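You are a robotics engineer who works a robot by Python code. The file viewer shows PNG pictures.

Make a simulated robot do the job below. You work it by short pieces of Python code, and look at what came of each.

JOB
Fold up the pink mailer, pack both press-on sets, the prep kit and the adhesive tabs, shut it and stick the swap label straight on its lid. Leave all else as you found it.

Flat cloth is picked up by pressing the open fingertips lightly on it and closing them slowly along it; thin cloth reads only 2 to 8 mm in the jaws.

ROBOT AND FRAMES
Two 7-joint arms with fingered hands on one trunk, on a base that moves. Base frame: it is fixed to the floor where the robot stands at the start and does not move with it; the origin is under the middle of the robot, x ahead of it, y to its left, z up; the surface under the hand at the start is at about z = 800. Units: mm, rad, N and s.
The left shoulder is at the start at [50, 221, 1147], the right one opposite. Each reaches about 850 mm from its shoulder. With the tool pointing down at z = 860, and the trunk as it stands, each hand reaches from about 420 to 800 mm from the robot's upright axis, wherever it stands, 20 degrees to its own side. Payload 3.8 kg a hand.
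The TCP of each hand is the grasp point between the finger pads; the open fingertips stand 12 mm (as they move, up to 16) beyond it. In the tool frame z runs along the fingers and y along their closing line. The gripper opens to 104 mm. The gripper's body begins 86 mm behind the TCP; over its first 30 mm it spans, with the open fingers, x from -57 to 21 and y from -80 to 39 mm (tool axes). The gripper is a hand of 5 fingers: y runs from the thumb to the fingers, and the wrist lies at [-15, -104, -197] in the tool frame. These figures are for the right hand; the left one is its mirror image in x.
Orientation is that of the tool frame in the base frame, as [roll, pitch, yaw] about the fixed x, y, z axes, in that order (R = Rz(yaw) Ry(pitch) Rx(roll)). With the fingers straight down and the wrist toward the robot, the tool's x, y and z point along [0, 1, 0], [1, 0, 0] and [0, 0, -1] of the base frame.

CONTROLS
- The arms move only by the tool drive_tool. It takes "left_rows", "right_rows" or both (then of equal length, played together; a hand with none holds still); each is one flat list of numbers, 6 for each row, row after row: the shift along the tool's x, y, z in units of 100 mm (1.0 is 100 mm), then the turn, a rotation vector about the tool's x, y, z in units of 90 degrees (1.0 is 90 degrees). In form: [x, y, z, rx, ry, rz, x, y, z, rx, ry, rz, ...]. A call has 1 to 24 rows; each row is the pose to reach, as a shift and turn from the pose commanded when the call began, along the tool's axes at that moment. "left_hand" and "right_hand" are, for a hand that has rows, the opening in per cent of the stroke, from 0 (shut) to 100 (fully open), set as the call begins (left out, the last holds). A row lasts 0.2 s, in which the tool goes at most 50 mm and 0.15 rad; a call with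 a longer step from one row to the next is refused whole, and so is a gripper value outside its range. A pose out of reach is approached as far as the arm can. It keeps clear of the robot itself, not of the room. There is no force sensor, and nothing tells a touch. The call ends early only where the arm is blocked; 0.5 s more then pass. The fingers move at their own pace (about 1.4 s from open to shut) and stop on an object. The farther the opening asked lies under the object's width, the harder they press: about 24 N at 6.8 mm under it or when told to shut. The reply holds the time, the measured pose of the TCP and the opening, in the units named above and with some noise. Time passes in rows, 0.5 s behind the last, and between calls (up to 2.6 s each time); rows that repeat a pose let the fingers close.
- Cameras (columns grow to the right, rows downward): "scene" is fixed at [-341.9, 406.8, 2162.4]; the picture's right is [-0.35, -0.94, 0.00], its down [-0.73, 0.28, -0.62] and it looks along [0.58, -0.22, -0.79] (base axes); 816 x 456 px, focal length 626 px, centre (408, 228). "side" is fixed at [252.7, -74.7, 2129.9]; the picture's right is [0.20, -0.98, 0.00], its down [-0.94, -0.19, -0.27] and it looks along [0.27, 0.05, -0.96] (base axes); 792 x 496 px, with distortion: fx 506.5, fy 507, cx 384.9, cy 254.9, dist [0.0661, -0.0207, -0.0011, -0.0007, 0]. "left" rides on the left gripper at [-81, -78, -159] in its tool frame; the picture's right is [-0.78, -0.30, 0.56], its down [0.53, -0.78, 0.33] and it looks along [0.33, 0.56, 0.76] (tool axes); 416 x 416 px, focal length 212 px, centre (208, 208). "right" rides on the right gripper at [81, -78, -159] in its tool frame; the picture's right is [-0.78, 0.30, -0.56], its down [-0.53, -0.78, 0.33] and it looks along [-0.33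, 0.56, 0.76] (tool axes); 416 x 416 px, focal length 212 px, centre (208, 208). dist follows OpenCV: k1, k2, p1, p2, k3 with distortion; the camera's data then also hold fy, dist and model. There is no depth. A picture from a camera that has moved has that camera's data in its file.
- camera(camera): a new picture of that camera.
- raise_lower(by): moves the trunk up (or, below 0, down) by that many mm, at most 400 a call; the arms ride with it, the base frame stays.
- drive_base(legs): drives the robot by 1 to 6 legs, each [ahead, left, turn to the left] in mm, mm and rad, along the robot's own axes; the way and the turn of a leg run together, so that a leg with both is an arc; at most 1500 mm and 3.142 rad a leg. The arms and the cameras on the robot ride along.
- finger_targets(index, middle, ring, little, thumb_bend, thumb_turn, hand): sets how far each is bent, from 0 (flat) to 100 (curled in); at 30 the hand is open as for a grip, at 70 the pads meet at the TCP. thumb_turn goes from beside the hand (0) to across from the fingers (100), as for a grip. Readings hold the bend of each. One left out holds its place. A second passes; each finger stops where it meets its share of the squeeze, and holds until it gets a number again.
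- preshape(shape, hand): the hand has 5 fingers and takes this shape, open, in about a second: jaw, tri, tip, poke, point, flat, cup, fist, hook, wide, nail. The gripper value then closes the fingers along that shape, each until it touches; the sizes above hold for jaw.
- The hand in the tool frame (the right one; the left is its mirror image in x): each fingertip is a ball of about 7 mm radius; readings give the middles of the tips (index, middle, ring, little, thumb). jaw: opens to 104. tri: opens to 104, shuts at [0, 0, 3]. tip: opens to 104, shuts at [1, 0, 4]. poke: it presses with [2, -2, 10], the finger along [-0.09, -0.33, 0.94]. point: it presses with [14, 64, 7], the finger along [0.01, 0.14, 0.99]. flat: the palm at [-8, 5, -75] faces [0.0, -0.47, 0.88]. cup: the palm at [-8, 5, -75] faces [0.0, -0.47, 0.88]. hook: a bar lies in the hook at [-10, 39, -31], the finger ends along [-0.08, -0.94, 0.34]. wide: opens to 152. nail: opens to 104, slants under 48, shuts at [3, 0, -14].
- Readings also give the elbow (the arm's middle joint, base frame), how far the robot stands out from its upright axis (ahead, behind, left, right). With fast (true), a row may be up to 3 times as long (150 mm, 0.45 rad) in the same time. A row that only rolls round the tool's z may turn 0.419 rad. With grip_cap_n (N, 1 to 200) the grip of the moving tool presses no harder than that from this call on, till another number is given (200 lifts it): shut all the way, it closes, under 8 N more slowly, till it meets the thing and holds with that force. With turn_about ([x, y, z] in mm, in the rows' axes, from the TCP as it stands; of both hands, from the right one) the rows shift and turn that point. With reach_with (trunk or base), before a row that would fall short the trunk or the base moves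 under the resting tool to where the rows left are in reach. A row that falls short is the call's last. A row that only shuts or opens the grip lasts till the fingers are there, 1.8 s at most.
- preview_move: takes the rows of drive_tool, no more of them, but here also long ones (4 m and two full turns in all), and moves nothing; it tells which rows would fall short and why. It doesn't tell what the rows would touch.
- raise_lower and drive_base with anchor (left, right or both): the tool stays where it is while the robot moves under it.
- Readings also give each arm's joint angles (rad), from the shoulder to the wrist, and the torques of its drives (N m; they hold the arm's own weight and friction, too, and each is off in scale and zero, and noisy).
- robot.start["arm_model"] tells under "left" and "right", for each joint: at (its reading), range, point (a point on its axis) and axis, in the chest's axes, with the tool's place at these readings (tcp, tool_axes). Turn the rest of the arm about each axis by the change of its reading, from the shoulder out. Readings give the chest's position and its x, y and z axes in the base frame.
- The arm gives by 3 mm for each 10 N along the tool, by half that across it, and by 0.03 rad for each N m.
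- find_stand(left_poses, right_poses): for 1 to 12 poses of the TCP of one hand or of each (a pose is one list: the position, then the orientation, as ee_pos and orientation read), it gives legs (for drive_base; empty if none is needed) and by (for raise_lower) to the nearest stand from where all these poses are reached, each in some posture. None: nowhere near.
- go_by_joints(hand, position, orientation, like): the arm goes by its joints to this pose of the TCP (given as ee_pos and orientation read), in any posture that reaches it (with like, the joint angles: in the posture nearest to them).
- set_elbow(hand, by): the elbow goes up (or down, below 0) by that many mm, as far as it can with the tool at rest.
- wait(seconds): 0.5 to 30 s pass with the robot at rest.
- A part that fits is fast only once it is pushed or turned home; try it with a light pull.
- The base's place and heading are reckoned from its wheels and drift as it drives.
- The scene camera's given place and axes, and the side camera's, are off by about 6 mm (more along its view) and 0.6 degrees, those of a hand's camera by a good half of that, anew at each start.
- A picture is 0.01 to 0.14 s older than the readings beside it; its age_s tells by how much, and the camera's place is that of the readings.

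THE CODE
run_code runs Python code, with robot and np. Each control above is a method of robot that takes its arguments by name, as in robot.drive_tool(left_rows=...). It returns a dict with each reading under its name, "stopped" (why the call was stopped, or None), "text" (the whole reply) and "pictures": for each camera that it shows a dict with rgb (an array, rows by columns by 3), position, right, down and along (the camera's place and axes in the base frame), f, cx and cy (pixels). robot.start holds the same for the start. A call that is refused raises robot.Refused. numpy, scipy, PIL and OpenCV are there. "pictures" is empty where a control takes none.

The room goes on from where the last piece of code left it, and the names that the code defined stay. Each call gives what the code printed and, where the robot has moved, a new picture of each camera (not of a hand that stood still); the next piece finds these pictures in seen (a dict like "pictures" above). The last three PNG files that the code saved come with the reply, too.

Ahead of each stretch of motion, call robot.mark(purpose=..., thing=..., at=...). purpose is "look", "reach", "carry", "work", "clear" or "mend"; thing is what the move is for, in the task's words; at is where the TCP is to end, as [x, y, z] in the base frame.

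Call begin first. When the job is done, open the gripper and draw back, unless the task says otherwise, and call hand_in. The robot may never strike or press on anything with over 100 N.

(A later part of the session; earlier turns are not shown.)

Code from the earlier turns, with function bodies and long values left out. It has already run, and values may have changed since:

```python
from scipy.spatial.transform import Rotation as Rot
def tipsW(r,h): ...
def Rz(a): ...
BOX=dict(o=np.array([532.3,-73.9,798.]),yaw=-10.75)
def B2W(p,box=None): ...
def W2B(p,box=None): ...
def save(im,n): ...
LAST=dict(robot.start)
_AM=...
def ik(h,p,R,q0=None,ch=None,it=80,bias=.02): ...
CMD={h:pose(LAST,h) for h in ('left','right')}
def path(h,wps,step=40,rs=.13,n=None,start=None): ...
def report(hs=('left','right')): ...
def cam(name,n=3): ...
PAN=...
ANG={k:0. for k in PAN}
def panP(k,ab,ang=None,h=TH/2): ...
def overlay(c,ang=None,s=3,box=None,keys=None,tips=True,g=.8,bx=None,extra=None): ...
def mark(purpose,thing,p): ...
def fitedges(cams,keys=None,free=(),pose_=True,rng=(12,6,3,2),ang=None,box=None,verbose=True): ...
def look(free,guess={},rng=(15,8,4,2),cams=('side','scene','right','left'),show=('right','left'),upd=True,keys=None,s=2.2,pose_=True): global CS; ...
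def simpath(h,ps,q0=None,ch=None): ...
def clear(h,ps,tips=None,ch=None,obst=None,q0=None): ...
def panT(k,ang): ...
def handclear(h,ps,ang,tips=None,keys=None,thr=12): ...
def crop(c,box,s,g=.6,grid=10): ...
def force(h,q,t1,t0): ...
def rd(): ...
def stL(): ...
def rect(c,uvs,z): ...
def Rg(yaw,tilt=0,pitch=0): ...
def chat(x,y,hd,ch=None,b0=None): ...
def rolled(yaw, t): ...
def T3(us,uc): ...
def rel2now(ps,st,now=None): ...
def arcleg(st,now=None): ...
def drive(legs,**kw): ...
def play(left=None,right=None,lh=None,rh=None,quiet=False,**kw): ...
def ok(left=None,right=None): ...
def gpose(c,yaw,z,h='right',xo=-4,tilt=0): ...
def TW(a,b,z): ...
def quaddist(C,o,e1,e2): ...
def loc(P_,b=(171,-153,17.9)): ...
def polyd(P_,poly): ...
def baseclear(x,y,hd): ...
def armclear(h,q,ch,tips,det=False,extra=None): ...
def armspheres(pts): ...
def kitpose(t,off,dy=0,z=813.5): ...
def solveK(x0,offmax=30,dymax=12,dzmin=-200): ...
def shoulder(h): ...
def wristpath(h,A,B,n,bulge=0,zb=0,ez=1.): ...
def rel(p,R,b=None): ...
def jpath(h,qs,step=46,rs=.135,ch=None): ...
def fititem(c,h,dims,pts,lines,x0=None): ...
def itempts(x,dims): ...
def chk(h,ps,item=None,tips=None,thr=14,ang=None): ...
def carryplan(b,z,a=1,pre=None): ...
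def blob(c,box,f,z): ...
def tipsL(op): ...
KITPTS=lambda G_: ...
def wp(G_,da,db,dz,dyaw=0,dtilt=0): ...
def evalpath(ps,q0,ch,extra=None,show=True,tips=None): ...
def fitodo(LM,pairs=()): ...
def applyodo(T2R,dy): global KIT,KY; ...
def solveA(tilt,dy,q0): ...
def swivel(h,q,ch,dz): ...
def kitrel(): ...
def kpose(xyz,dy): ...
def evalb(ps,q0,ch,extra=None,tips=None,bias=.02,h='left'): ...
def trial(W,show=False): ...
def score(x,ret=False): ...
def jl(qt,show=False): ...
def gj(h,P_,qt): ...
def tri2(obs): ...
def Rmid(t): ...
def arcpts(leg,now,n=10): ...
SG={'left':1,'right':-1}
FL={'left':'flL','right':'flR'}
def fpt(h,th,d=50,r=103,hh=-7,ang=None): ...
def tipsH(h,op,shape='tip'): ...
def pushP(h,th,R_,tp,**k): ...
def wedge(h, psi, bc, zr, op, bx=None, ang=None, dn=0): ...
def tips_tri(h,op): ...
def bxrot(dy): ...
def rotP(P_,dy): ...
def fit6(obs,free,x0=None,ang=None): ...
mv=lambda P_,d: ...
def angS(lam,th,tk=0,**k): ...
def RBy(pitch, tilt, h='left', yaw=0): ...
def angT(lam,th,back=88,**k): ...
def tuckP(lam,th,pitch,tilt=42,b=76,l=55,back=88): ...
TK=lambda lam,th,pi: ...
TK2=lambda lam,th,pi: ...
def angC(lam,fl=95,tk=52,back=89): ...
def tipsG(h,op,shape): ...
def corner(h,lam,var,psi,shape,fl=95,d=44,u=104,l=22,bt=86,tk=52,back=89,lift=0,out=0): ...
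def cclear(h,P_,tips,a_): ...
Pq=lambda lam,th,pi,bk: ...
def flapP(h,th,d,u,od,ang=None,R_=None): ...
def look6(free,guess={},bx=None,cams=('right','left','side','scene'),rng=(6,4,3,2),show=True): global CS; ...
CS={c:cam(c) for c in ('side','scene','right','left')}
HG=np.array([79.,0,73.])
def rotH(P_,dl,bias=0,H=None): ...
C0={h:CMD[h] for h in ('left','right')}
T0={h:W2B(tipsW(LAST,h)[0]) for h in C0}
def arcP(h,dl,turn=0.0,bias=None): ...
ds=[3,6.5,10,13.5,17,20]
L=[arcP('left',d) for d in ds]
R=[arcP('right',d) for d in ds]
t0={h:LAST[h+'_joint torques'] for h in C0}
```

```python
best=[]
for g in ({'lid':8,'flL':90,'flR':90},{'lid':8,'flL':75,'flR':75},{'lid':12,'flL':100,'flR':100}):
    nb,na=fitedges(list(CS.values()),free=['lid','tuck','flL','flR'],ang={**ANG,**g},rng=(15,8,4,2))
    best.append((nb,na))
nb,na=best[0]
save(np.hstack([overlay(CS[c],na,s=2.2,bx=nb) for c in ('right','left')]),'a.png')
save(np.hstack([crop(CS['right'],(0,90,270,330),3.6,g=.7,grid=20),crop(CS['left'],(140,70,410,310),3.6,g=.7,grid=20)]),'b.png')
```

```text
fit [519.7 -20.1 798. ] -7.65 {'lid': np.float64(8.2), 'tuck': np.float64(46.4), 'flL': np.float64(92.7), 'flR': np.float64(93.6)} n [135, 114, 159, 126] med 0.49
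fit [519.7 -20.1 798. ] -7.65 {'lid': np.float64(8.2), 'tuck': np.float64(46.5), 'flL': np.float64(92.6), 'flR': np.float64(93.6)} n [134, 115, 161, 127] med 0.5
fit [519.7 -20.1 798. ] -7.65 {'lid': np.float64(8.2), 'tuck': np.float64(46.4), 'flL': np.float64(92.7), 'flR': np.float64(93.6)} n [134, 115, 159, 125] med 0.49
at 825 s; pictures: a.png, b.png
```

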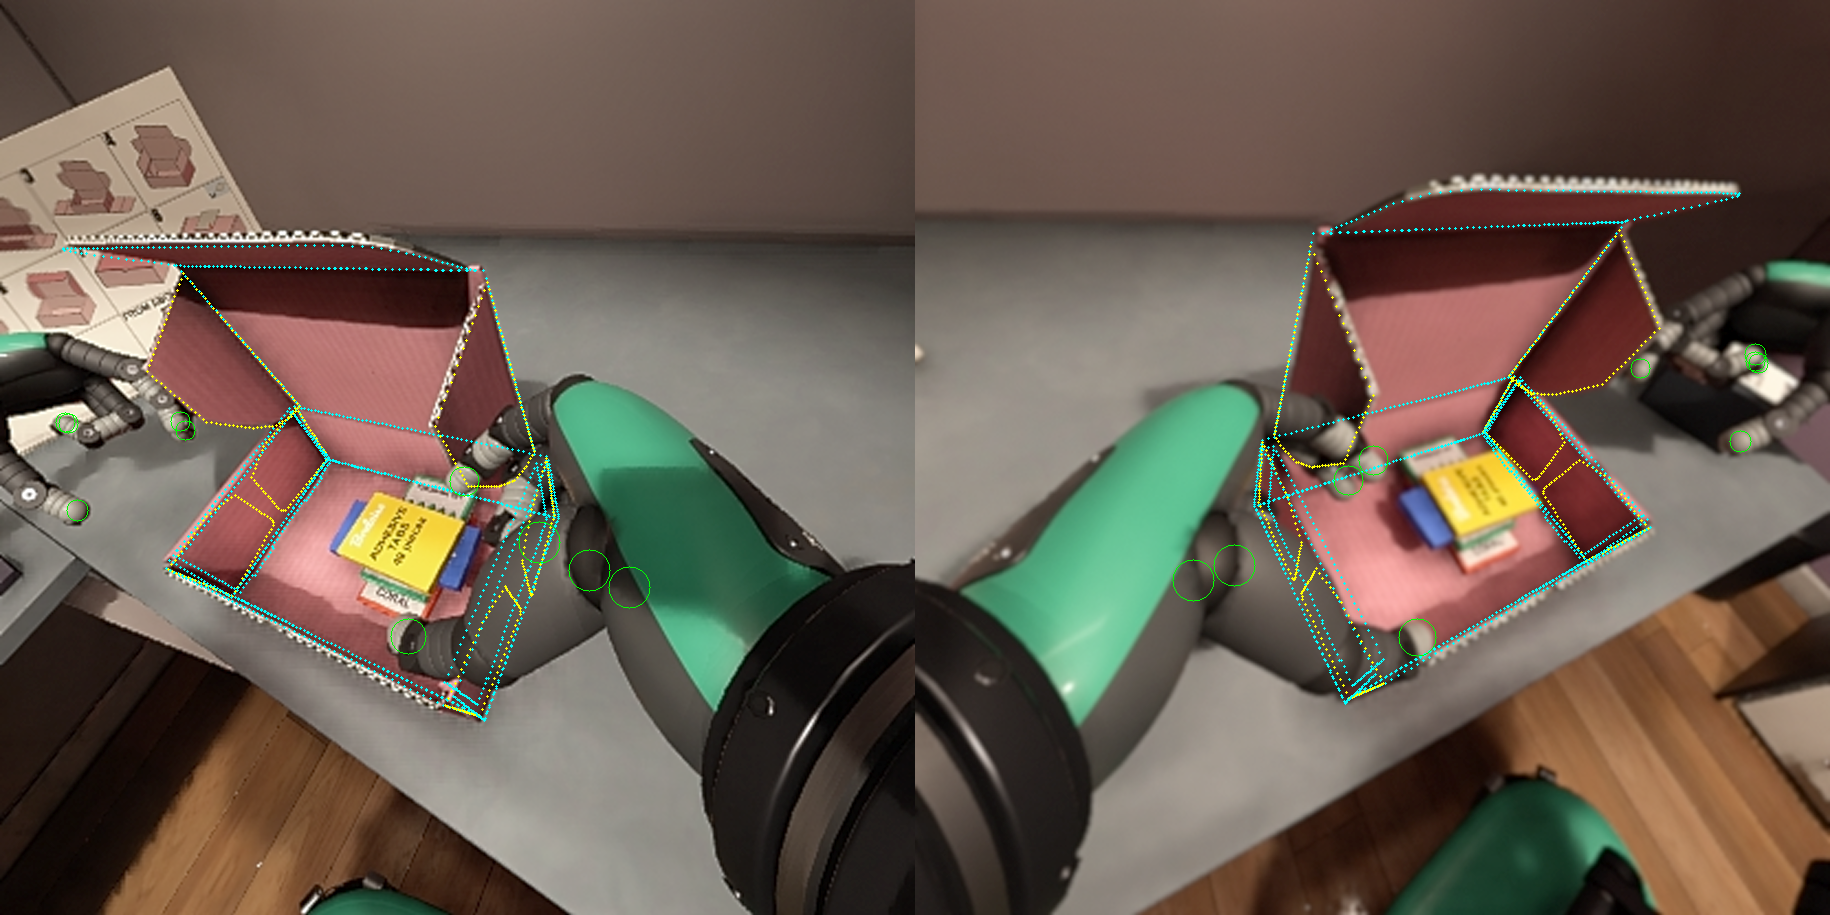

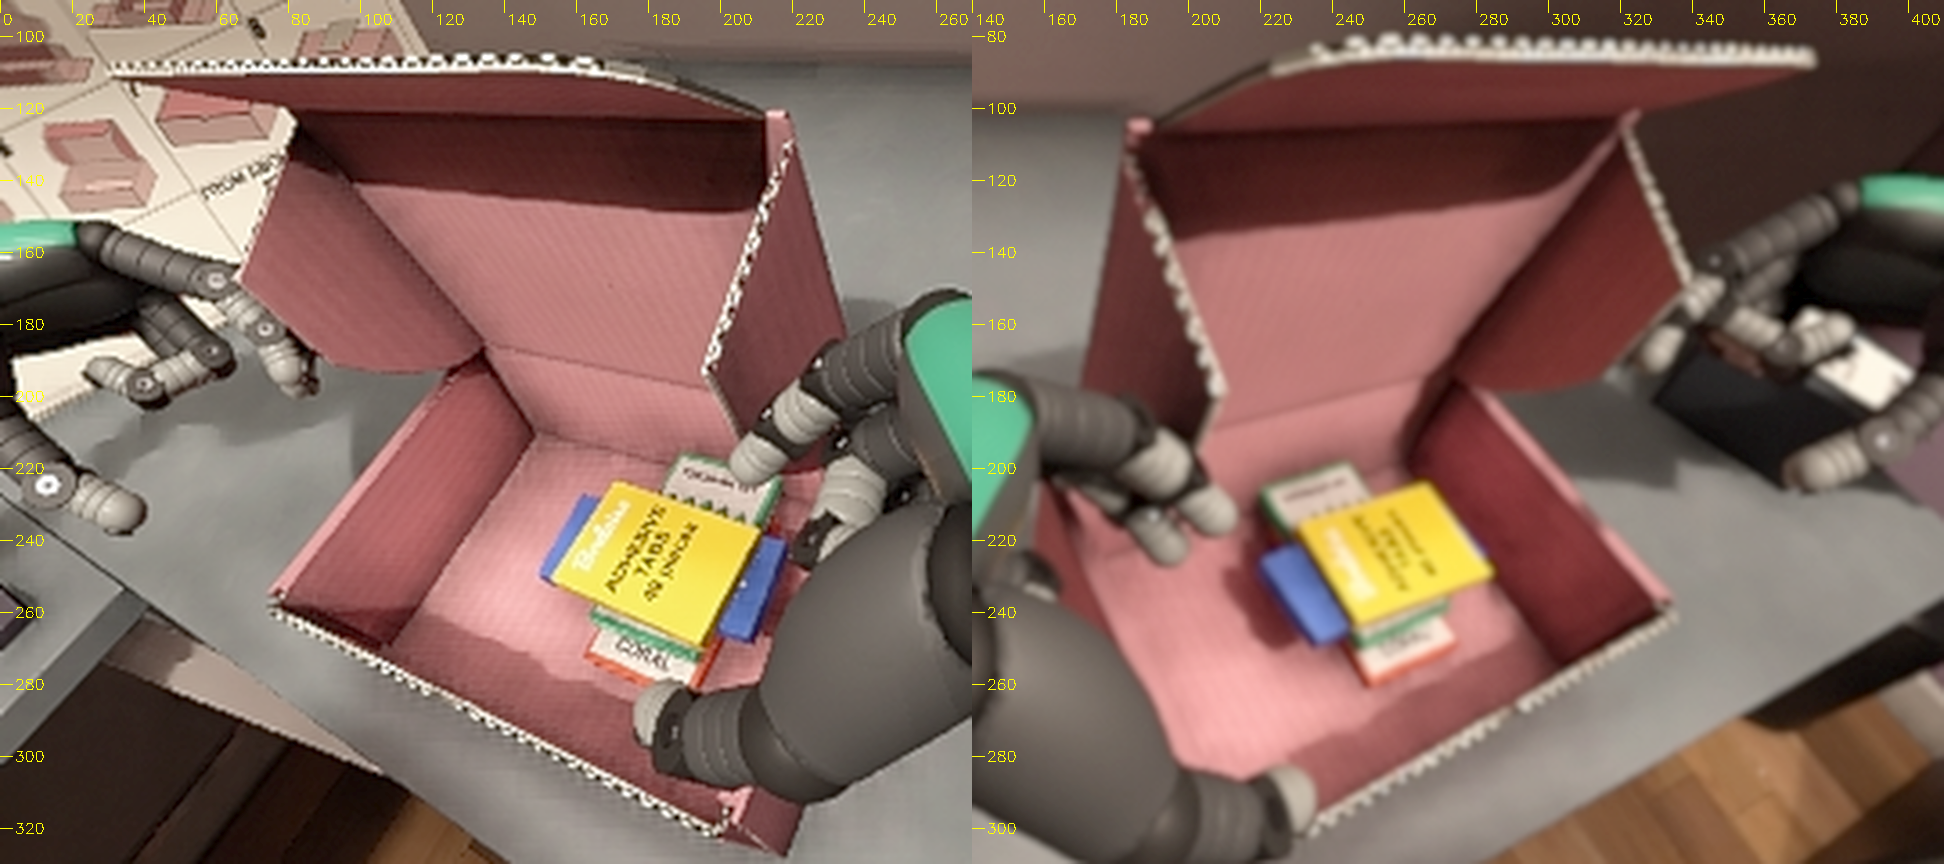

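```python
BOX.update(nb); ANG.update(na)
print({h:[np.round(j['range'],2).tolist() for j in robot.start['arm_model'][h]['joints']] if 'joints' in robot.start['arm_model'][h] else robot.start['arm_model'][h].keys() for h in ('left',)})
```

```text
{'left': dict_keys(['at', 'range', 'point', 'axis', 'slides', 'tcp', 'tool_axes'])}
at 825 s; pictures: none, as the robot has not moved
```

```python
print(_AM['left']['rg'].round(2).tolist(),_AM['right']['rg'].round(2).tolist())
for h,shape in (('right','tip'),('left','tri')):
  for psis in ((-12,15),(0,15),(10,25),(-20,0)):
    print(h,psis)
    q=np.array(LAST[h+'_joint angles'],float); first=True
    for lam in (4,15,25,35,45,52):
        psi=np.interp(lam,[4,52],psis)
        P_,op=corner(h,lam,2,psi,shape,fl=98,d=40,u=104,l=22,bt=86,tk=55,back=86)
        if first:
            o=simpath(h,path(h,[P_]),q0=q); q=o[-1][0]; first=False; print('  transit err',round(max(x[1] for x in o),1),'minq6',np.round([max(x[0][5] for x in o)],2))
        q,e,er,pts=ik(h,P_[0],P_[1],q0=q,it=25,bias=0)
        Rb=Rz(BOX['yaw']).T@P_[1]
        print('  ',lam,'op',round(op),'e',round(e,1),round(er,1),q.round(2),'elbow',pts[3].round(0),'wr',W2B(pts[5]).round(0),'z',Rb[:,2].round(2),cclear(h,P_,tipsG(h,op,shape),angC(lam,98,55,86)))
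```

```text
[[-1.15, 2.97], [-0.4, 2.57], [-2.57, 2.57], [0.03, 2.51], [-2.86, 2.86], [-2.01, 2.01], [-3.0, 3.0]] [[-1.15, 2.97], [-0.4, 2.57], [-2.57, 2.57], [0.03, 2.51], [-2.86, 2.86], [-2.01, 2.01], [-3.0, 3.0]]
right (-12, 15)
  transit err 0.0 minq6 [-0.57]
   4 op 54 e 0.0 0.0 [ 1.54  0.82 -1.24  1.54  1.92 -1.44  2.7 ] elbow [ 270. -453. 1117.] wr [  48. -244.  378.] z [ 0.08  0.92 -0.39] (6, 'tuck', 39)
   15 op 54 e 0.0 0.0 [ 1.49  0.92 -1.23  1.73  1.86 -1.33  2.6 ] elbow [ 248. -474. 1110.] wr [  12. -248.  365.] z [ 0.04  0.93 -0.35] (6, 'tuck', 39)
   25 op 54 e 0.0 0.0 [ 1.44  1.   -1.24  1.86  1.78 -1.23  2.51] elbow [ 230. -489. 1106.] wr [ -18. -251.  350.] z [ 0.    0.94 -0.34] (6, 'tuck', 39)
   35 op 54 e 0.0 0.0 [ 1.4   1.06 -1.25  1.98  1.69 -1.14  2.43] elbow [ 214. -500. 1102.] wr [ -45. -251.  332.] z [-0.03  0.94 -0.35] (6, 'tuck', 39)
   45 op 54 e 0.0 0.0 [ 1.36  1.1  -1.28  2.07  1.56 -1.05  2.35] elbow [ 202. -507. 1099.] wr [ -70. -250.  313.] z [-0.06  0.92 -0.38] (6, 'tuck', 39)
   52 op 54 e 0.0 0.0 [ 1.34  1.13 -1.31  2.12  1.46 -1.    2.31] elbow [ 195. -511. 1097.] wr [ -85. -248.  299.] z [-0.08  0.91 -0.41] (6, 'tuck', 39)
right (0, 15)
  transit err 0.0 minq6 [-0.58]
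   4 op 54 e 0.0 0.0 [ 1.56  0.73 -1.28  1.33  2.07 -1.56  2.44] elbow [ 286. -433. 1118.] wr [  88. -251.  366.] z [-0.12  0.94 -0.32] (6, 'tuck', 39)
   15 op 54 e 0.0 0.0 [ 1.52  0.86 -1.28  1.58  1.98 -1.42  2.4 ] elbow [ 262. -461. 1114.] wr [  44. -251.  360.] z [-0.12  0.94 -0.33] (6, 'tuck', 39)
   25 op 54 e 0.0 0.0 [ 1.49  0.95 -1.28  1.76  1.88 -1.3   2.36] elbow [ 241. -480. 1111.] wr [   6. -251.  350.] z [-0.11  0.93 -0.34] (6, 'tuck', 39)
   35 op 54 e 0.0 0.0 [ 1.45  1.03 -1.3   1.92  1.76 -1.18  2.33] elbow [ 223. -495. 1108.] wr [ -30. -250.  335.] z [-0.11  0.93 -0.36] (6, 'tuck', 39)
   45 op 54 e 0.0 0.0 [ 1.42  1.1  -1.33  2.05  1.6  -1.06  2.31] elbow [ 206. -506. 1105.] wr [ -64. -249.  315.] z [-0.09  0.92 -0.39] (6, 'tuck', 39)
   52 op 54 e 0.0 0.0 [ 1.39  1.13 -1.36  2.12  1.47 -0.98  2.32] elbow [ 196. -511. 1103.] wr [ -85. -248.  299.] z [-0.08  0.91 -0.41] (6, 'tuck', 39)
right (10, 25)
  transit err 0.0 minq6 [-0.59]
   4 op 54 e 0.0 0.0 [ 1.58  0.63 -1.31  1.12  2.15 -1.7   2.24] elbow [ 303. -408. 1120.] wr [ 121. -250.  353.] z [-0.28  0.93 -0.25] (6, 'tuck', 39)
   15 op 54 e 0.0 0.0 [ 1.55  0.76 -1.31  1.39  2.08 -1.55  2.2 ] elbow [ 280. -440. 1115.] wr [  78. -249.  354.] z [-0.29  0.91 -0.29] (6, 'tuck', 39)
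   25 op 54 e 0.0 0.0 [ 1.52  0.86 -1.31  1.59  1.99 -1.43  2.17] elbow [ 261. -461. 1113.] wr [  40. -247.  349.] z [-0.28  0.9  -0.33] (6, 'tuck', 39)
   35 op 54 e 0.0 0.0 [ 1.5   0.94 -1.33  1.76  1.87 -1.31  2.14] elbow [ 244. -478. 1110.] wr [   4. -244.  339.] z [-0.27  0.88 -0.38] (6, 'tuck', 39)
   45 op 54 e 0.0 0.0 [ 1.47  1.01 -1.35  1.91  1.73 -1.2   2.12] elbow [ 228. -491. 1108.] wr [ -31. -241.  324.] z [-0.25  0.87 -0.43] (6, 'tuck', 39)
   52 op 54 e 0.0 0.0 [ 1.45  1.05 -1.38  2.    1.62 -1.12  2.12] elbow [ 218. -498. 1106.] wr [ -54. -239.  311.] z [-0.23  0.85 -0.47] (6, 'tuck', 39)
right (-20, 0)
  transit err 0.0 minq6 [-0.56]
   4 op 54 e 0.0 0.0 [ 1.52  0.85 -1.21  1.66  1.81 -1.39  2.88] elbow [ 263. -460. 1114.] wr [  23. -234.  384.] z [ 0.21  0.88 -0.42] (5, 'tuck', 39)
   15 op 54 e 0.0 0.0 [ 1.46  0.97 -1.21  1.87  1.71 -1.26  2.83] elbow [ 237. -484. 1109.] wr [ -21. -240.  367.] z [ 0.21  0.91 -0.37] (5, 'tuck', 39)
   25 op 54 e 0.0 0.0 [ 1.41  1.06 -1.23  2.02  1.6  -1.13  2.78] elbow [ 215. -499. 1105.] wr [ -56. -244.  347.] z [ 0.2   0.92 -0.34] (6, 'tuck', 39)
   35 op 54 e 0.0 0.0 [ 1.36  1.13 -1.26  2.14  1.45 -1.01  2.74] elbow [ 196. -511. 1102.] wr [ -88. -247.  323.] z [ 0.18  0.93 -0.31] (6, 'tuck', 39)
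   45 op 54 e 0.0 0.0 [ 1.3   1.19 -1.3   2.24  1.27 -0.9   2.72] elbow [ 180. -519. 1098.] wr [-116. -250.  296.] z [ 0.17  0.94 -0.3 ] (6, 'tuck', 39)
   52 op 54 e 0.0 0.0 [ 1.26  1.21 -1.33  2.28  1.11 -0.83  2.71] elbow [ 171. -523. 1095.] wr [-132. -251.  276.] z [ 0.16  0.94 -0.3 ] (6, 'tuck', 39)
left (-12, 15)
  transit err 0.0 minq6 [-0.89]
   4 op 54 e 0.0 0.0 [ 1.51  0.61 -1.09  1.14  1.85 -1.74  2.29] elbow [ 299.  329. 1106.] wr [ 48. 244. 378.] z [ 0.08 -0.92 -0.39] (6, 'tuck', 39)
   15 op 54 e 0.0 0.0 [ 1.42  0.74 -1.06  1.37  1.84 -1.63  2.19] elbow [ 274.  361. 1090.] wr [ 12. 248. 365.] z [ 0.04 -0.93 -0.35] (6, 'tuck', 39)
   25 op 54 e 0.0 0.0 [ 1.34  0.84 -1.03  1.53  1.81 -1.53  2.07] elbow [ 251.  384. 1080.] wr [-18. 251. 350.] z [ 0.   -0.94 -0.34] (6, 'tuck', 39)
   35 op 54 e 0.0 0.0 [ 1.26  0.92 -1.02  1.66  1.78 -1.42  1.94] elbow [ 230.  401. 1073.] wr [-45. 251. 332.] z [-0.03 -0.94 -0.35] (6, 'tuck', 39)
   45 op 54 e 0.0 0.0 [ 1.19  1.   -1.01  1.76  1.73 -1.31  1.81] elbow [ 210.  415. 1069.] wr [-70. 250. 313.] z [-0.06 -0.92 -0.38] (6, 'tuck', 39)
   52 op 54 e 0.0 0.0 [ 1.14  1.04 -1.02  1.83  1.68 -1.22  1.73] elbow [ 198.  422. 1067.] wr [-85. 248. 299.] z [-0.08 -0.91 -0.41] (6, 'tuck', 39)
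left (0, 15)
  transit err 0.0 minq6 [-0.91]
   4 op 54 e 0.0 0.0 [ 1.57  0.44 -1.14  0.81  1.89 -1.91  2.02] elbow [ 322.  285. 1118.] wr [ 88. 251. 366.] z [-0.12 -0.94 -0.32] (6, 'tuck', 39)
   15 op 54 e 0.0 0.0 [ 1.47  0.64 -1.09  1.17  1.88 -1.76  2.01] elbow [ 293.  336. 1097.] wr [ 44. 251. 360.] z [-0.12 -0.94 -0.33] (6, 'tuck', 39)
   25 op 54 e 0.0 0.0 [ 1.38  0.77 -1.07  1.4   1.85 -1.63  1.95] elbow [ 267.  368. 1085.] wr [  6. 251. 350.] z [-0.11 -0.93 -0.34] (7, 'tuck', 39)
   35 op 54 e 0.0 0.0 [ 1.3   0.88 -1.05  1.59  1.8  -1.48  1.88] elbow [ 241.  393. 1076.] wr [-30. 250. 335.] z [-0.11 -0.93 -0.36] (6, 'tuck', 39)
   45 op 54 e 0.0 0.0 [ 1.22  0.98 -1.03  1.74  1.74 -1.33  1.79] elbow [ 215.  412. 1071.] wr [-64. 249. 315.] z [-0.09 -0.92 -0.39] (6, 'tuck', 39)
   52 op 54 e 0.0 0.0 [ 1.16  1.04 -1.03  1.83  1.69 -1.22  1.73] elbow [ 198.  423. 1069.] wr [-85. 248. 299.] z [-0.08 -0.91 -0.41] (6, 'tuck', 39)
left (10, 25)
  transit err 22.7 minq6 [-0.93]
   4 op 54 e 14.7 4.8 [ 1.7   0.19 -1.38  0.29  2.   -1.99  1.65] elbow [ 340.  211. 1146.] wr [117. 251. 355.] z [-0.28 -0.93 -0.25] (6, 'tuck', 39)
   15 op 54 e 0.0 0.0 [ 1.61  0.52 -1.33  0.91  2.03 -1.85  1.78] elbow [ 314.  304. 1125.] wr [ 78. 249. 354.] z [-0.29 -0.91 -0.29] (6, 'tuck', 39)
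   25 op 54 e 0.0 0.0 [ 1.56  0.68 -1.31  1.2   2.   -1.7   1.75] elbow [ 290.  346. 1116.] wr [ 40. 247. 349.] z [-0.28 -0.9  -0.33] (6, 'tuck', 39)
   35 op 54 e 0.0 0.0 [ 1.51  0.81 -1.3   1.42  1.94 -1.55  1.7 ] elbow [ 266.  375. 1108.] wr [  4. 244. 339.] z [-0.27 -0.88 -0.38] (6, 'tuck', 39)
   45 op 54 e 0.0 0.0 [ 1.46  0.92 -1.29  1.6   1.86 -1.4   1.64] elbow [ 243.  398. 1102.] wr [-31. 241. 324.] z [-0.25 -0.87 -0.43] (6, 'tuck', 39)
   52 op 54 e 0.0 0.0 [ 1.42  0.98 -1.29  1.7   1.8  -1.3   1.6 ] elbow [ 227.  410. 1098.] wr [-54. 239. 311.] z [-0.23 -0.85 -0.47] (6, 'tuck', 39)
left (-20, 0)
  transit err 0.0 minq6 [-0.88]
   4 op 54 e 0.0 0.0 [ 1.47  0.68 -1.07  1.32  1.79 -1.65  2.46] elbow [ 286.  348. 1100.] wr [ 23. 234. 384.] z [ 0.21 -0.88 -0.42] (5, 'tuck', 39)
   15 op 54 e 0.0 0.0 [ 1.37  0.83 -1.03  1.55  1.77 -1.5   2.37] elbow [ 255.  382. 1086.] wr [-21. 240. 367.] z [ 0.21 -0.91 -0.37] (5, 'tuck', 39)
   25 op 54 e 0.0 0.0 [ 1.27  0.95 -1.01  1.72  1.74 -1.36  2.27] elbow [ 226.  405. 1078.] wr [-56. 244. 347.] z [ 0.2  -0.92 -0.34] (6, 'tuck', 39)
   35 op 54 e 0.0 0.0 [ 1.17  1.05 -0.99  1.85  1.7  -1.21  2.15] elbow [ 199.  424. 1073.] wr [-88. 247. 323.] z [ 0.18 -0.93 -0.31] (6, 'tuck', 39)
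   45 op 54 e 0.0 0.0 [ 1.08  1.13 -0.99  1.95  1.65 -1.04  2.02] elbow [ 174.  437. 1072.] wr [-116.  250.  296.] z [ 0.17 -0.94 -0.3 ] (6, 'tuck', 39)
   52 op 54 e 0.0 0.0 [ 1.01  1.18 -0.99  2.    1.61 -0.92  1.93] elbow [ 159.  444. 1072.] wr [-132.  251.  276.] z [ 0.16 -0.94 -0.3 ] (6, 'tuck', 39)
at 825 s; pictures: none, as the robot has not moved
```

```python
from scipy.spatial.transform import Slerp
from scipy.optimize import brentq
TP={h:np.array(LAST[h+'_fingertips'],float) for h in ('left','right')}; print(TP)
BOFF=np.array([0,-2.,0])
def corner2(h,lam,psi,fl=102,d=34,l=22,bt=86,tk=50,back=86,lift=0,out=0,tp=None):
    tp=TP[h] if tp is None else tp; tI,tT=tp[0],tp[4]; a_=angC(lam,fl,tk,back); s=SG[h]; D=np.linalg.norm(tI-tT)
    T=panP('tuck',[(290.7+l,s*bt)],a_,h=-7)[0]; Ff=lambda u:panP(FL[h],[(146.8+u,s*(107.5+d))],a_,h=-7)[0]
    u=brentq(lambda u:np.linalg.norm(Ff(u)-T)-D,60,135); F=Ff(u)
    nT=panP('tuck',[(290.7+l,s*bt)],a_,h=-8)[0]-T; dv=nT*lift+np.array([0,s*out,0])+BOFF
    th,fi=B2W(T+dv),B2W(F+dv); y=(fi-th)/D
    z=Rz(BOX['yaw'])@[0,-s,0]; z=z-y*(z@y); z/=np.linalg.norm(z); z=Rot.from_rotvec(y*np.radians(psi*s)).apply(z); Rw=np.c_[np.cross(y,z),y,z]
    yt=(tI-tT)/D; zt=np.array([0,0,1.]); zt-=yt*(zt@yt); zt/=np.linalg.norm(zt); Rt=np.c_[np.cross(yt,zt),yt,zt]; R_=Rw@Rt.T
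    return (th-R_@tT,R_),u
lam0=ANG['lid']+ANG['back']-90; print('lam0',lam0)
for h in ('left','right'):
    for lam,psi in((lam0,-10),(30,0),(52,10)):
        P_,u=corner2(h,lam,psi); a_=angC(lam,102,50,86); Tb=W2B(P_[0]+TP[h]@P_[1].T); t,R_=panT(FL[h],a_)
        print(h,round(lam),'u',round(u),'tips',Tb.round(0).tolist(),'mid in flap',((Tb[1]-t)@R_-[146.8,SG[h]*107.5,0]).round(1),cclear(h,P_,TP[h],a_))
```

```text
{'left': array([[ -8.6,  38.5,   3.9],
       [  7.5,  37.6,   4.6],
       [ 25.5,  -7.1, -54.9],
       [ 37. ,  -7.9, -62.3],
       [  0. , -39.3,   3.6]]), 'right': array([[ -0.3,  35.3,   4.4],
       [ -8. ,  -4.6, -48.8],
       [-24.9,  -7.1, -55.1],
       [-36.2,  -8.6, -62. ],
       [  0.2, -36.6,   4. ]])}
lam0 4.174123897582717
left 4 u 93 tips [[38.0, 106.0, 163.0], [23.0, 102.0, 168.0], [15.0, 143.0, 233.0], [4.0, 147.0, 239.0], [56.0, 84.0, 236.0]] mid in flap [98.9 49.3 -4. ] (2, 'tuck', 39)
left 30 u 93 tips [[3.0, 106.0, 136.0], [-13.0, 105.0, 135.0], [-39.0, 148.0, 192.0], [-51.0, 155.0, 194.0], [-13.0, 84.0, 209.0]] mid in flap [99.7 48.8 -6.6] (3, 'tuck', 39)
left 52 u 93 tips [[-15.0, 106.0, 103.0], [-30.0, 107.0, 97.0], [-67.0, 152.0, 146.0], [-78.0, 161.0, 145.0], [-57.0, 84.0, 165.0]] mid in flap [100.4  47.9  -9.2] (4, 'tuck', 39)
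right 4 u 100 tips [[37.0, -110.0, 170.0], [35.0, -146.0, 227.0], [19.0, -148.0, 234.0], [8.0, -153.0, 241.0], [56.0, -88.0, 236.0]] mid in flap [156.1 -24.  -43.7] (5, 'tuck', 39)
right 30 u 100 tips [[-1.0, -110.0, 142.0], [-18.0, -148.0, 194.0], [-36.0, -153.0, 195.0], [-48.0, -160.0, 197.0], [-13.0, -88.0, 209.0]] mid in flap [153.6 -15.  -43.9] (6, 'tuck', 39)
right 52 u 100 tips [[-21.0, -110.0, 107.0], [-49.0, -149.0, 154.0], [-65.0, -157.0, 150.0], [-75.0, -165.0, 148.0], [-57.0, -88.0, 165.0]] mid in flap [150.7  -6.3 -42.6] (7, 'tuck', 39)
at 825 s; pictures: none, as the robot has not moved
```

```python
from scipy.interpolate import PchipInterpolator
def transit(h,n=20):
    s=SG[h]; P1,_=corner2(h,lam0,-10,lift=9); tI=TP[h][0]
    I0=W2B(CMD[h][0]+CMD[h][1]@tI); I1=W2B(P1[0]+P1[1]@tI)
    ts=[0,.15,.33,.62,.74,1]; ob=[0,0,0,0,0,0]
    pts=np.array([I0,[I0[0]+1,s*136,I0[2]+2],[I0[0]+12,s*162,I0[2]+8],[I1[0]-3,s*166,I1[2]-1],[I1[0],s*153,I1[2]],I1])
    f=PchipInterpolator(ts,pts); sl=Slerp([0,1],Rot.from_matrix([CMD[h][1],P1[1]])); out=[]
    for t in np.linspace(0,1,n+1)[1:]:
        R_=sl(np.clip((t-.04)/.70,0,1)).as_matrix(); out.append((B2W(f(t))-R_@tI,R_))
    return out
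TL,TR=transit('left',22),transit('right',22)
for h,ps in(('left',TL),('right',TR)):
    print(h,'turn',np.degrees(Rot.from_matrix(ps[-1][1]@CMD[h][1].T).magnitude()).round(),'max step',max(Rot.from_matrix(a[1]@b[1].T).magnitude() for a,b in zip(ps,ps[1:])).round(3))
    for i,p in enumerate(ps):
        Tb=W2B(p[0]+TP[h]@p[1].T); print(i,Tb[0].round(0),Tb[4].round(0),handclear(h,p,{**ANG,'flL':52,'flR':60},thr=12))
    _=clear(h,ps)
ok(TL,TR)
```

```text
Traceback (most recent call last):
  File "code567", line 13, in <module>
    print(h,'turn',np.degrees(Rot.from_matrix(ps[-1][1]@CMD[h][1].T).magnitude()).round(),'max step',max(Rot.from_matrix(a[1]@b[1].T).magnitude() for a,b in zip(ps,ps[1:])).round(3))
                                                                                                     ^^^^^^^^^^^^^^^^^^^^^^^^^^^^^^^^^^^^^^^^^^^^^^^^^^^^^^^^^^^^^^^^^^^^^^^^^^^^^
AttributeError: 'float' object has no attribute 'round'
at 825 s; pictures: none, as the robot has not moved
```

```python
def showT(TL,TR,A):
  for h,ps in(('left',TL),('right',TR)):
    if not ps: continue
    print(h,'turn',round(np.degrees(Rot.from_matrix(ps[-1][1]@CMD[h][1].T).magnitude())),'max step',round(max(Rot.from_matrix(a[1]@b[1].T).magnitude() for a,b in zip([CMD[h]]+ps,ps)),3))
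    for i,p in enumerate(ps):
        Tb=W2B(p[0]+TP[h]@p[1].T); print(i,Tb[0].round(0),Tb[4].round(0),handclear(h,p,A,tips=TP[h],thr=12))
    _=clear(h,ps,tips=TP[h])
showT(TL,TR,{**ANG,'flL':52,'flR':60})
ok(TL,TR)
```

```text
left turn 117 max step 0.133
0 [ -2. 114. 149.] [-77. 136. 146.] {'flL': (3.2, 21)}
1 [ -1. 124. 149.] [-78. 140. 155.] {'flL': (6.4, 20)}
2 [ -1. 134. 150.] [-77. 144. 164.] {'flL': (9.7, 20)}
3 [  0. 142. 151.] [-75. 147. 173.] {'flL': (10.8, 19)}
4 [  2. 150. 153.] [-70. 150. 182.] {'flL': (11.7, 18)}
5 [  6. 157. 154.] [-63. 152. 192.] {'flL': (10.9, 18)}
6 [  9. 162. 156.] [-54. 152. 201.] {'flL': (10.8, 18)}
7 [ 13. 163. 158.] [-44. 149. 209.] {'flL': (9.5, 18)}
8 [ 18. 164. 160.] [-32. 146. 218.] {'flL': (8.4, 18)}
9 [ 24. 165. 163.] [-18. 144. 225.] {'flL': (8.9, 18)}
10 [ 30. 165. 165.] [ -4. 143. 232.] {'flL': (10.9, 18)}
11 [ 35. 166. 167.] [ 10. 141. 238.] {'flL': (11.1, 23)}
12 [ 38. 166. 169.] [ 24. 141. 242.] {'flL': (9.8, 23)}
13 [ 41. 166. 170.] [ 36. 141. 244.] {'flL': (8.5, 23)}
14 [ 42. 161. 170.] [ 47. 137. 244.] {'flL': (3.7, 23)}
15 [ 43. 155. 170.] [ 58. 132. 244.] {'flL': (-1.7, 23)}
16 [ 43. 149. 170.] [ 61. 126. 243.] {'flL': (-6.6, 23)}
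17 [ 43. 142. 170.] [ 61. 119. 243.] {'flL': (-5.9, 23)}
18 [ 43. 134. 170.] [ 61. 112. 243.] {'tuck': (8.8, 38), 'flL': (-7.5, 24)}
19 [ 43. 125. 170.] [ 61. 103. 243.] {'tuck': (6.5, 38), 'flL': (-5.2, 18)}
20 [ 43. 116. 170.] [ 61.  94. 243.] {'tuck': (6.5, 38), 'flL': (-9.1, 25)}
21 [ 43. 106. 170.] [ 61.  84. 243.] {'tuck': (6.5, 38), 'flL': (-4.5, 26)}
left n 22 ikerr 0.0 q [ 1.48  0.62 -1.07  1.13  1.89 -1.7   2.28] elbow [ 297.  331. 1100.] min elbow z 1049 {}
right turn 109 max step 0.124
0 [   5. -120.  154.] [ -66. -129.  158.] {'flR': (-4.4, 20)}
1 [   5. -127.  155.] [ -66. -131.  166.] {'flR': (-1.3, 19)}
2 [   6. -134.  156.] [ -64. -134.  174.] {'flR': (-0.1, 19)}
3 [   7. -141.  157.] [ -60. -137.  182.] {'flR': (1.9, 18)}
4 [   9. -150.  158.] [ -55. -141.  190.] {'flR': (4.0, 18)}
5 [  13. -157.  160.] [ -47. -144.  198.] {'flR': (9.1, 18)}
6 [  16. -162.  162.] [ -38. -145.  206.] {}
7 [  19. -163.  164.] [ -29. -144.  213.] {}
8 [  23. -164.  166.] [ -18. -142.  221.] {}
9 [  28. -165.  169.] [  -7. -141.  228.] {}
10 [  32. -165.  172.] [   5. -140.  234.] {}
11 [  35. -166.  174.] [  17. -140.  239.] {}
12 [  38. -166.  176.] [  29. -140.  242.] {}
13 [  40. -166.  177.] [  39. -140.  244.] {}
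14 [  42. -161.  177.] [  49. -137.  244.] {}
15 [  42. -155.  177.] [  58. -132.  244.] {}
16 [  42. -149.  177.] [  61. -127.  243.] {}
17 [  42. -142.  177.] [  61. -120.  243.] {'flR': (6.5, 18)}
18 [  42. -135.  177.] [  61. -113.  243.] {'tuck': (9.4, 38), 'flR': (0.3, 18)}
19 [  42. -127.  177.] [  61. -105.  243.] {'tuck': (6.6, 38), 'flR': (-6.3, 18)}
20 [  42. -119.  177.] [ 61. -97. 243.] {'tuck': (6.5, 38), 'flR': (-4.5, 18)}
21 [  42. -110.  177.] [ 61. -88. 243.] {'tuck': (6.5, 38), 'flR': (-6.5, 19)}
right n 22 ikerr 0.0 q [ 1.56  0.85 -1.28  1.56  1.93 -1.36  2.62] elbow [ 264. -460. 1121.] min elbow z 1111 {}
every row is in reach
at 825 s; pictures: scene, side
```

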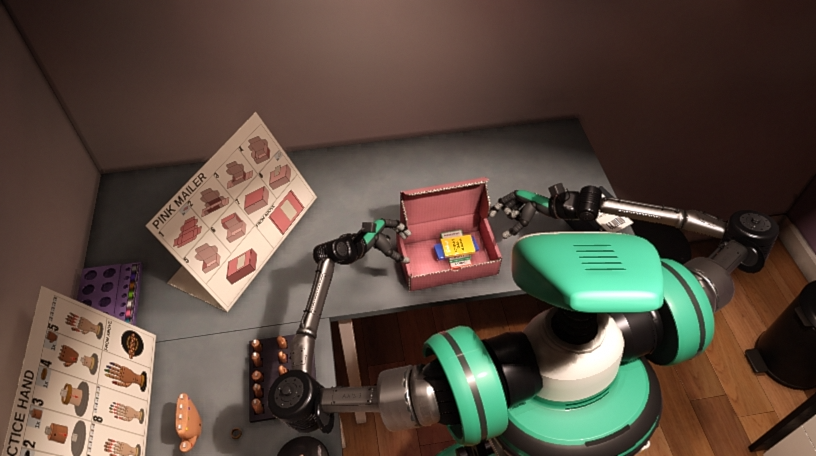

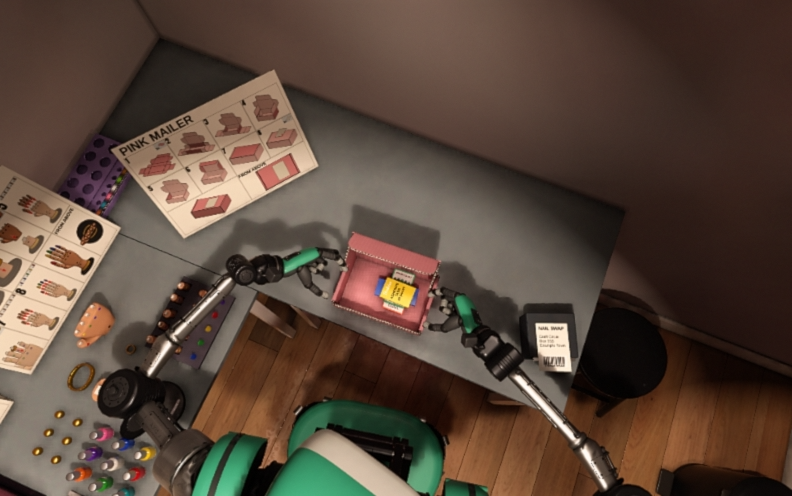

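```python
mark('mend','pink mailer lid',TR[-1])
r=play(TL[:15],TR[:15],quiet=True,grip_cap_n=200); report()
nb,na=look(['lid','tuck','flL','flR'],guess={'flL':54,'flR':60},upd=False)
```

```text
["left joints allow a turn about the tool's z of: [3.316, -0.524]", "right joints allow a turn about the tool's z of: [1.222, -1.571]"]
left box [ 39.8 150.2 209. ] err(box ax) [-0.5 -2.2  0.3] rot [-0.   0.1  0.1] open 61.9 q [ 1.46  0.71 -1.03  1.15  1.86 -1.72  2.06] tq [16.0, 2.54, 4.21, 2.75, 0.48, -0.02, 0.3]
   tips box [[41.6, 159.2, 170.0], [26.0, 156.4, 173.5], [13.0, 197.3, 236.9], [1.4, 202.8, 241.7], [47.0, 134.9, 244.7]] bend [46.0, 46.0, 95.0, 96.0, 46.0, 99.0]
right box [  42.8 -154.3  212.4] err(box ax) [-2.3 -1.2  0.8] rot [ 0.2  0.  -0.1] open 58.4 q [ 1.52  1.01 -1.23  1.66  1.92 -1.37  2.43] tq [12.49, 1.62, 9.26, 0.93, 0.51, 0.3, -0.13]
   tips box [[39.7, -163.1, 176.6], [33.0, -197.8, 234.2], [16.2, -201.5, 240.1], [4.8, -206.6, 244.8], [46.9, -138.1, 245.2]] bend [47.0, 93.0, 95.0, 96.0, 48.0, 100.0]
fit [520.7 -16.9 798. ] -8.16 {'lid': np.float64(7.0), 'tuck': np.float64(35.5), 'flL': np.float64(58.0), 'flR': np.float64(58.3)} n [178, 174, 98, 99] med 0.49
at 829 s; pictures: scene, right, left, side, a.png
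```

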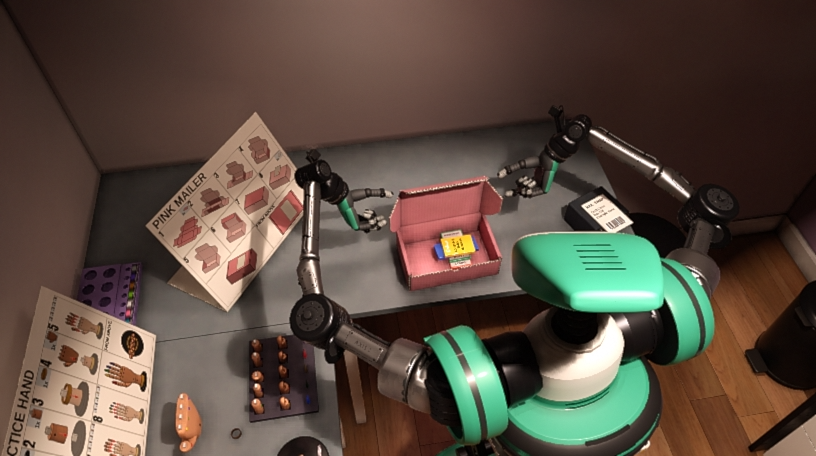

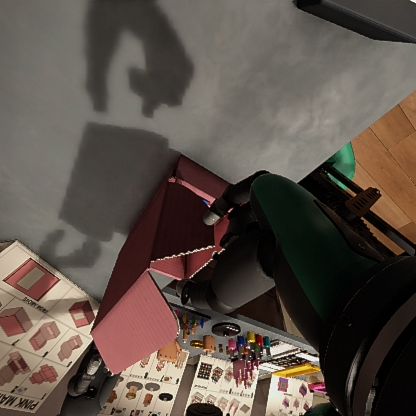

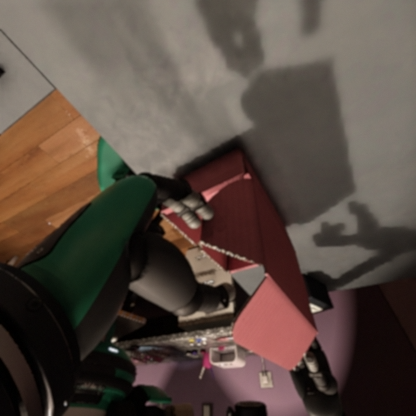

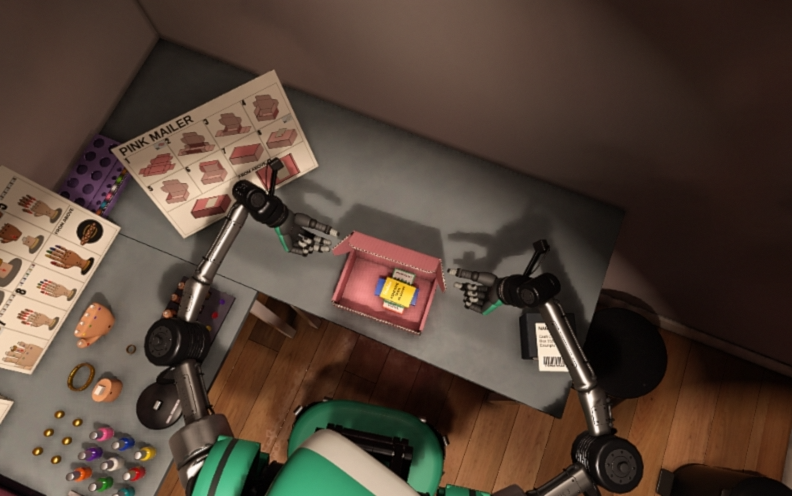

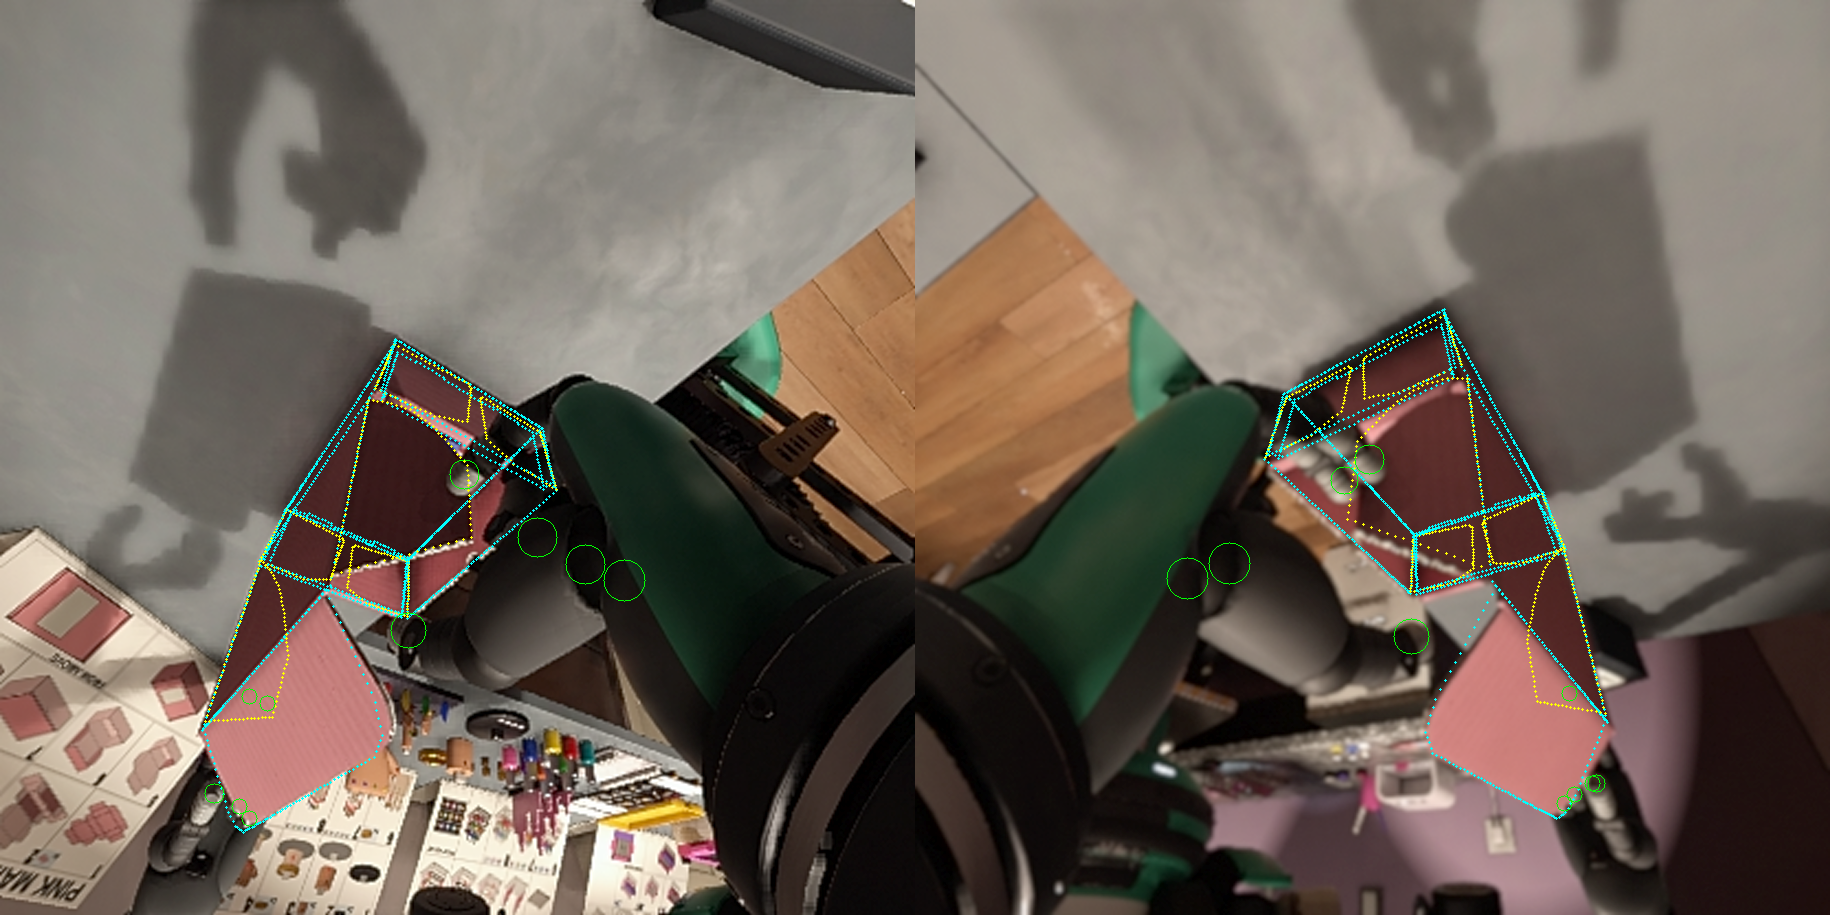

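```python
for cs in (['right'],['left'],['right','left'],['right','left','side','scene']):
    b_,a_=fitedges([CS[c] for c in cs],free=['lid','tuck','flL','flR'],ang={**na,'tuck':40},box=nb,rng=(8,5,3,2))
save(np.hstack([overlay(CS['right'],a_,s=4.5,box=(80,140,280,400),bx=b_,keys=['lid','tuck','flR']),overlay(CS['left'],a_,s=4.5,box=(140,130,340,390),bx=b_,keys=['lid','tuck','flL'])]),'a.png')
```

```text
fit [522.2 -10.9 798. ] -8.95 {'lid': np.float64(7.5), 'tuck': np.float64(42.5), 'flL': np.float64(58.0), 'flR': np.float64(-2.5)} n [104] med 0.29
fit [518.4 -26.7 798. ] -7.47 {'lid': np.float64(11.6), 'tuck': np.float64(-4.2), 'flL': np.float64(43.9), 'flR': np.float64(58.3)} n [106] med 0.26
fit [520.4 -18.7 798. ] -7.81 {'lid': np.float64(7.3), 'tuck': np.float64(35.6), 'flL': np.float64(61.6), 'flR': np.float64(38.8)} n [104, 109] med 0.46
fit [520.9 -15.5 798. ] -8.26 {'lid': np.float64(7.0), 'tuck': np.float64(35.2), 'flL': np.float64(59.5), 'flR': np.float64(56.8)} n [101, 93, 169, 192] med 0.45
at 829 s; pictures: a.png
```

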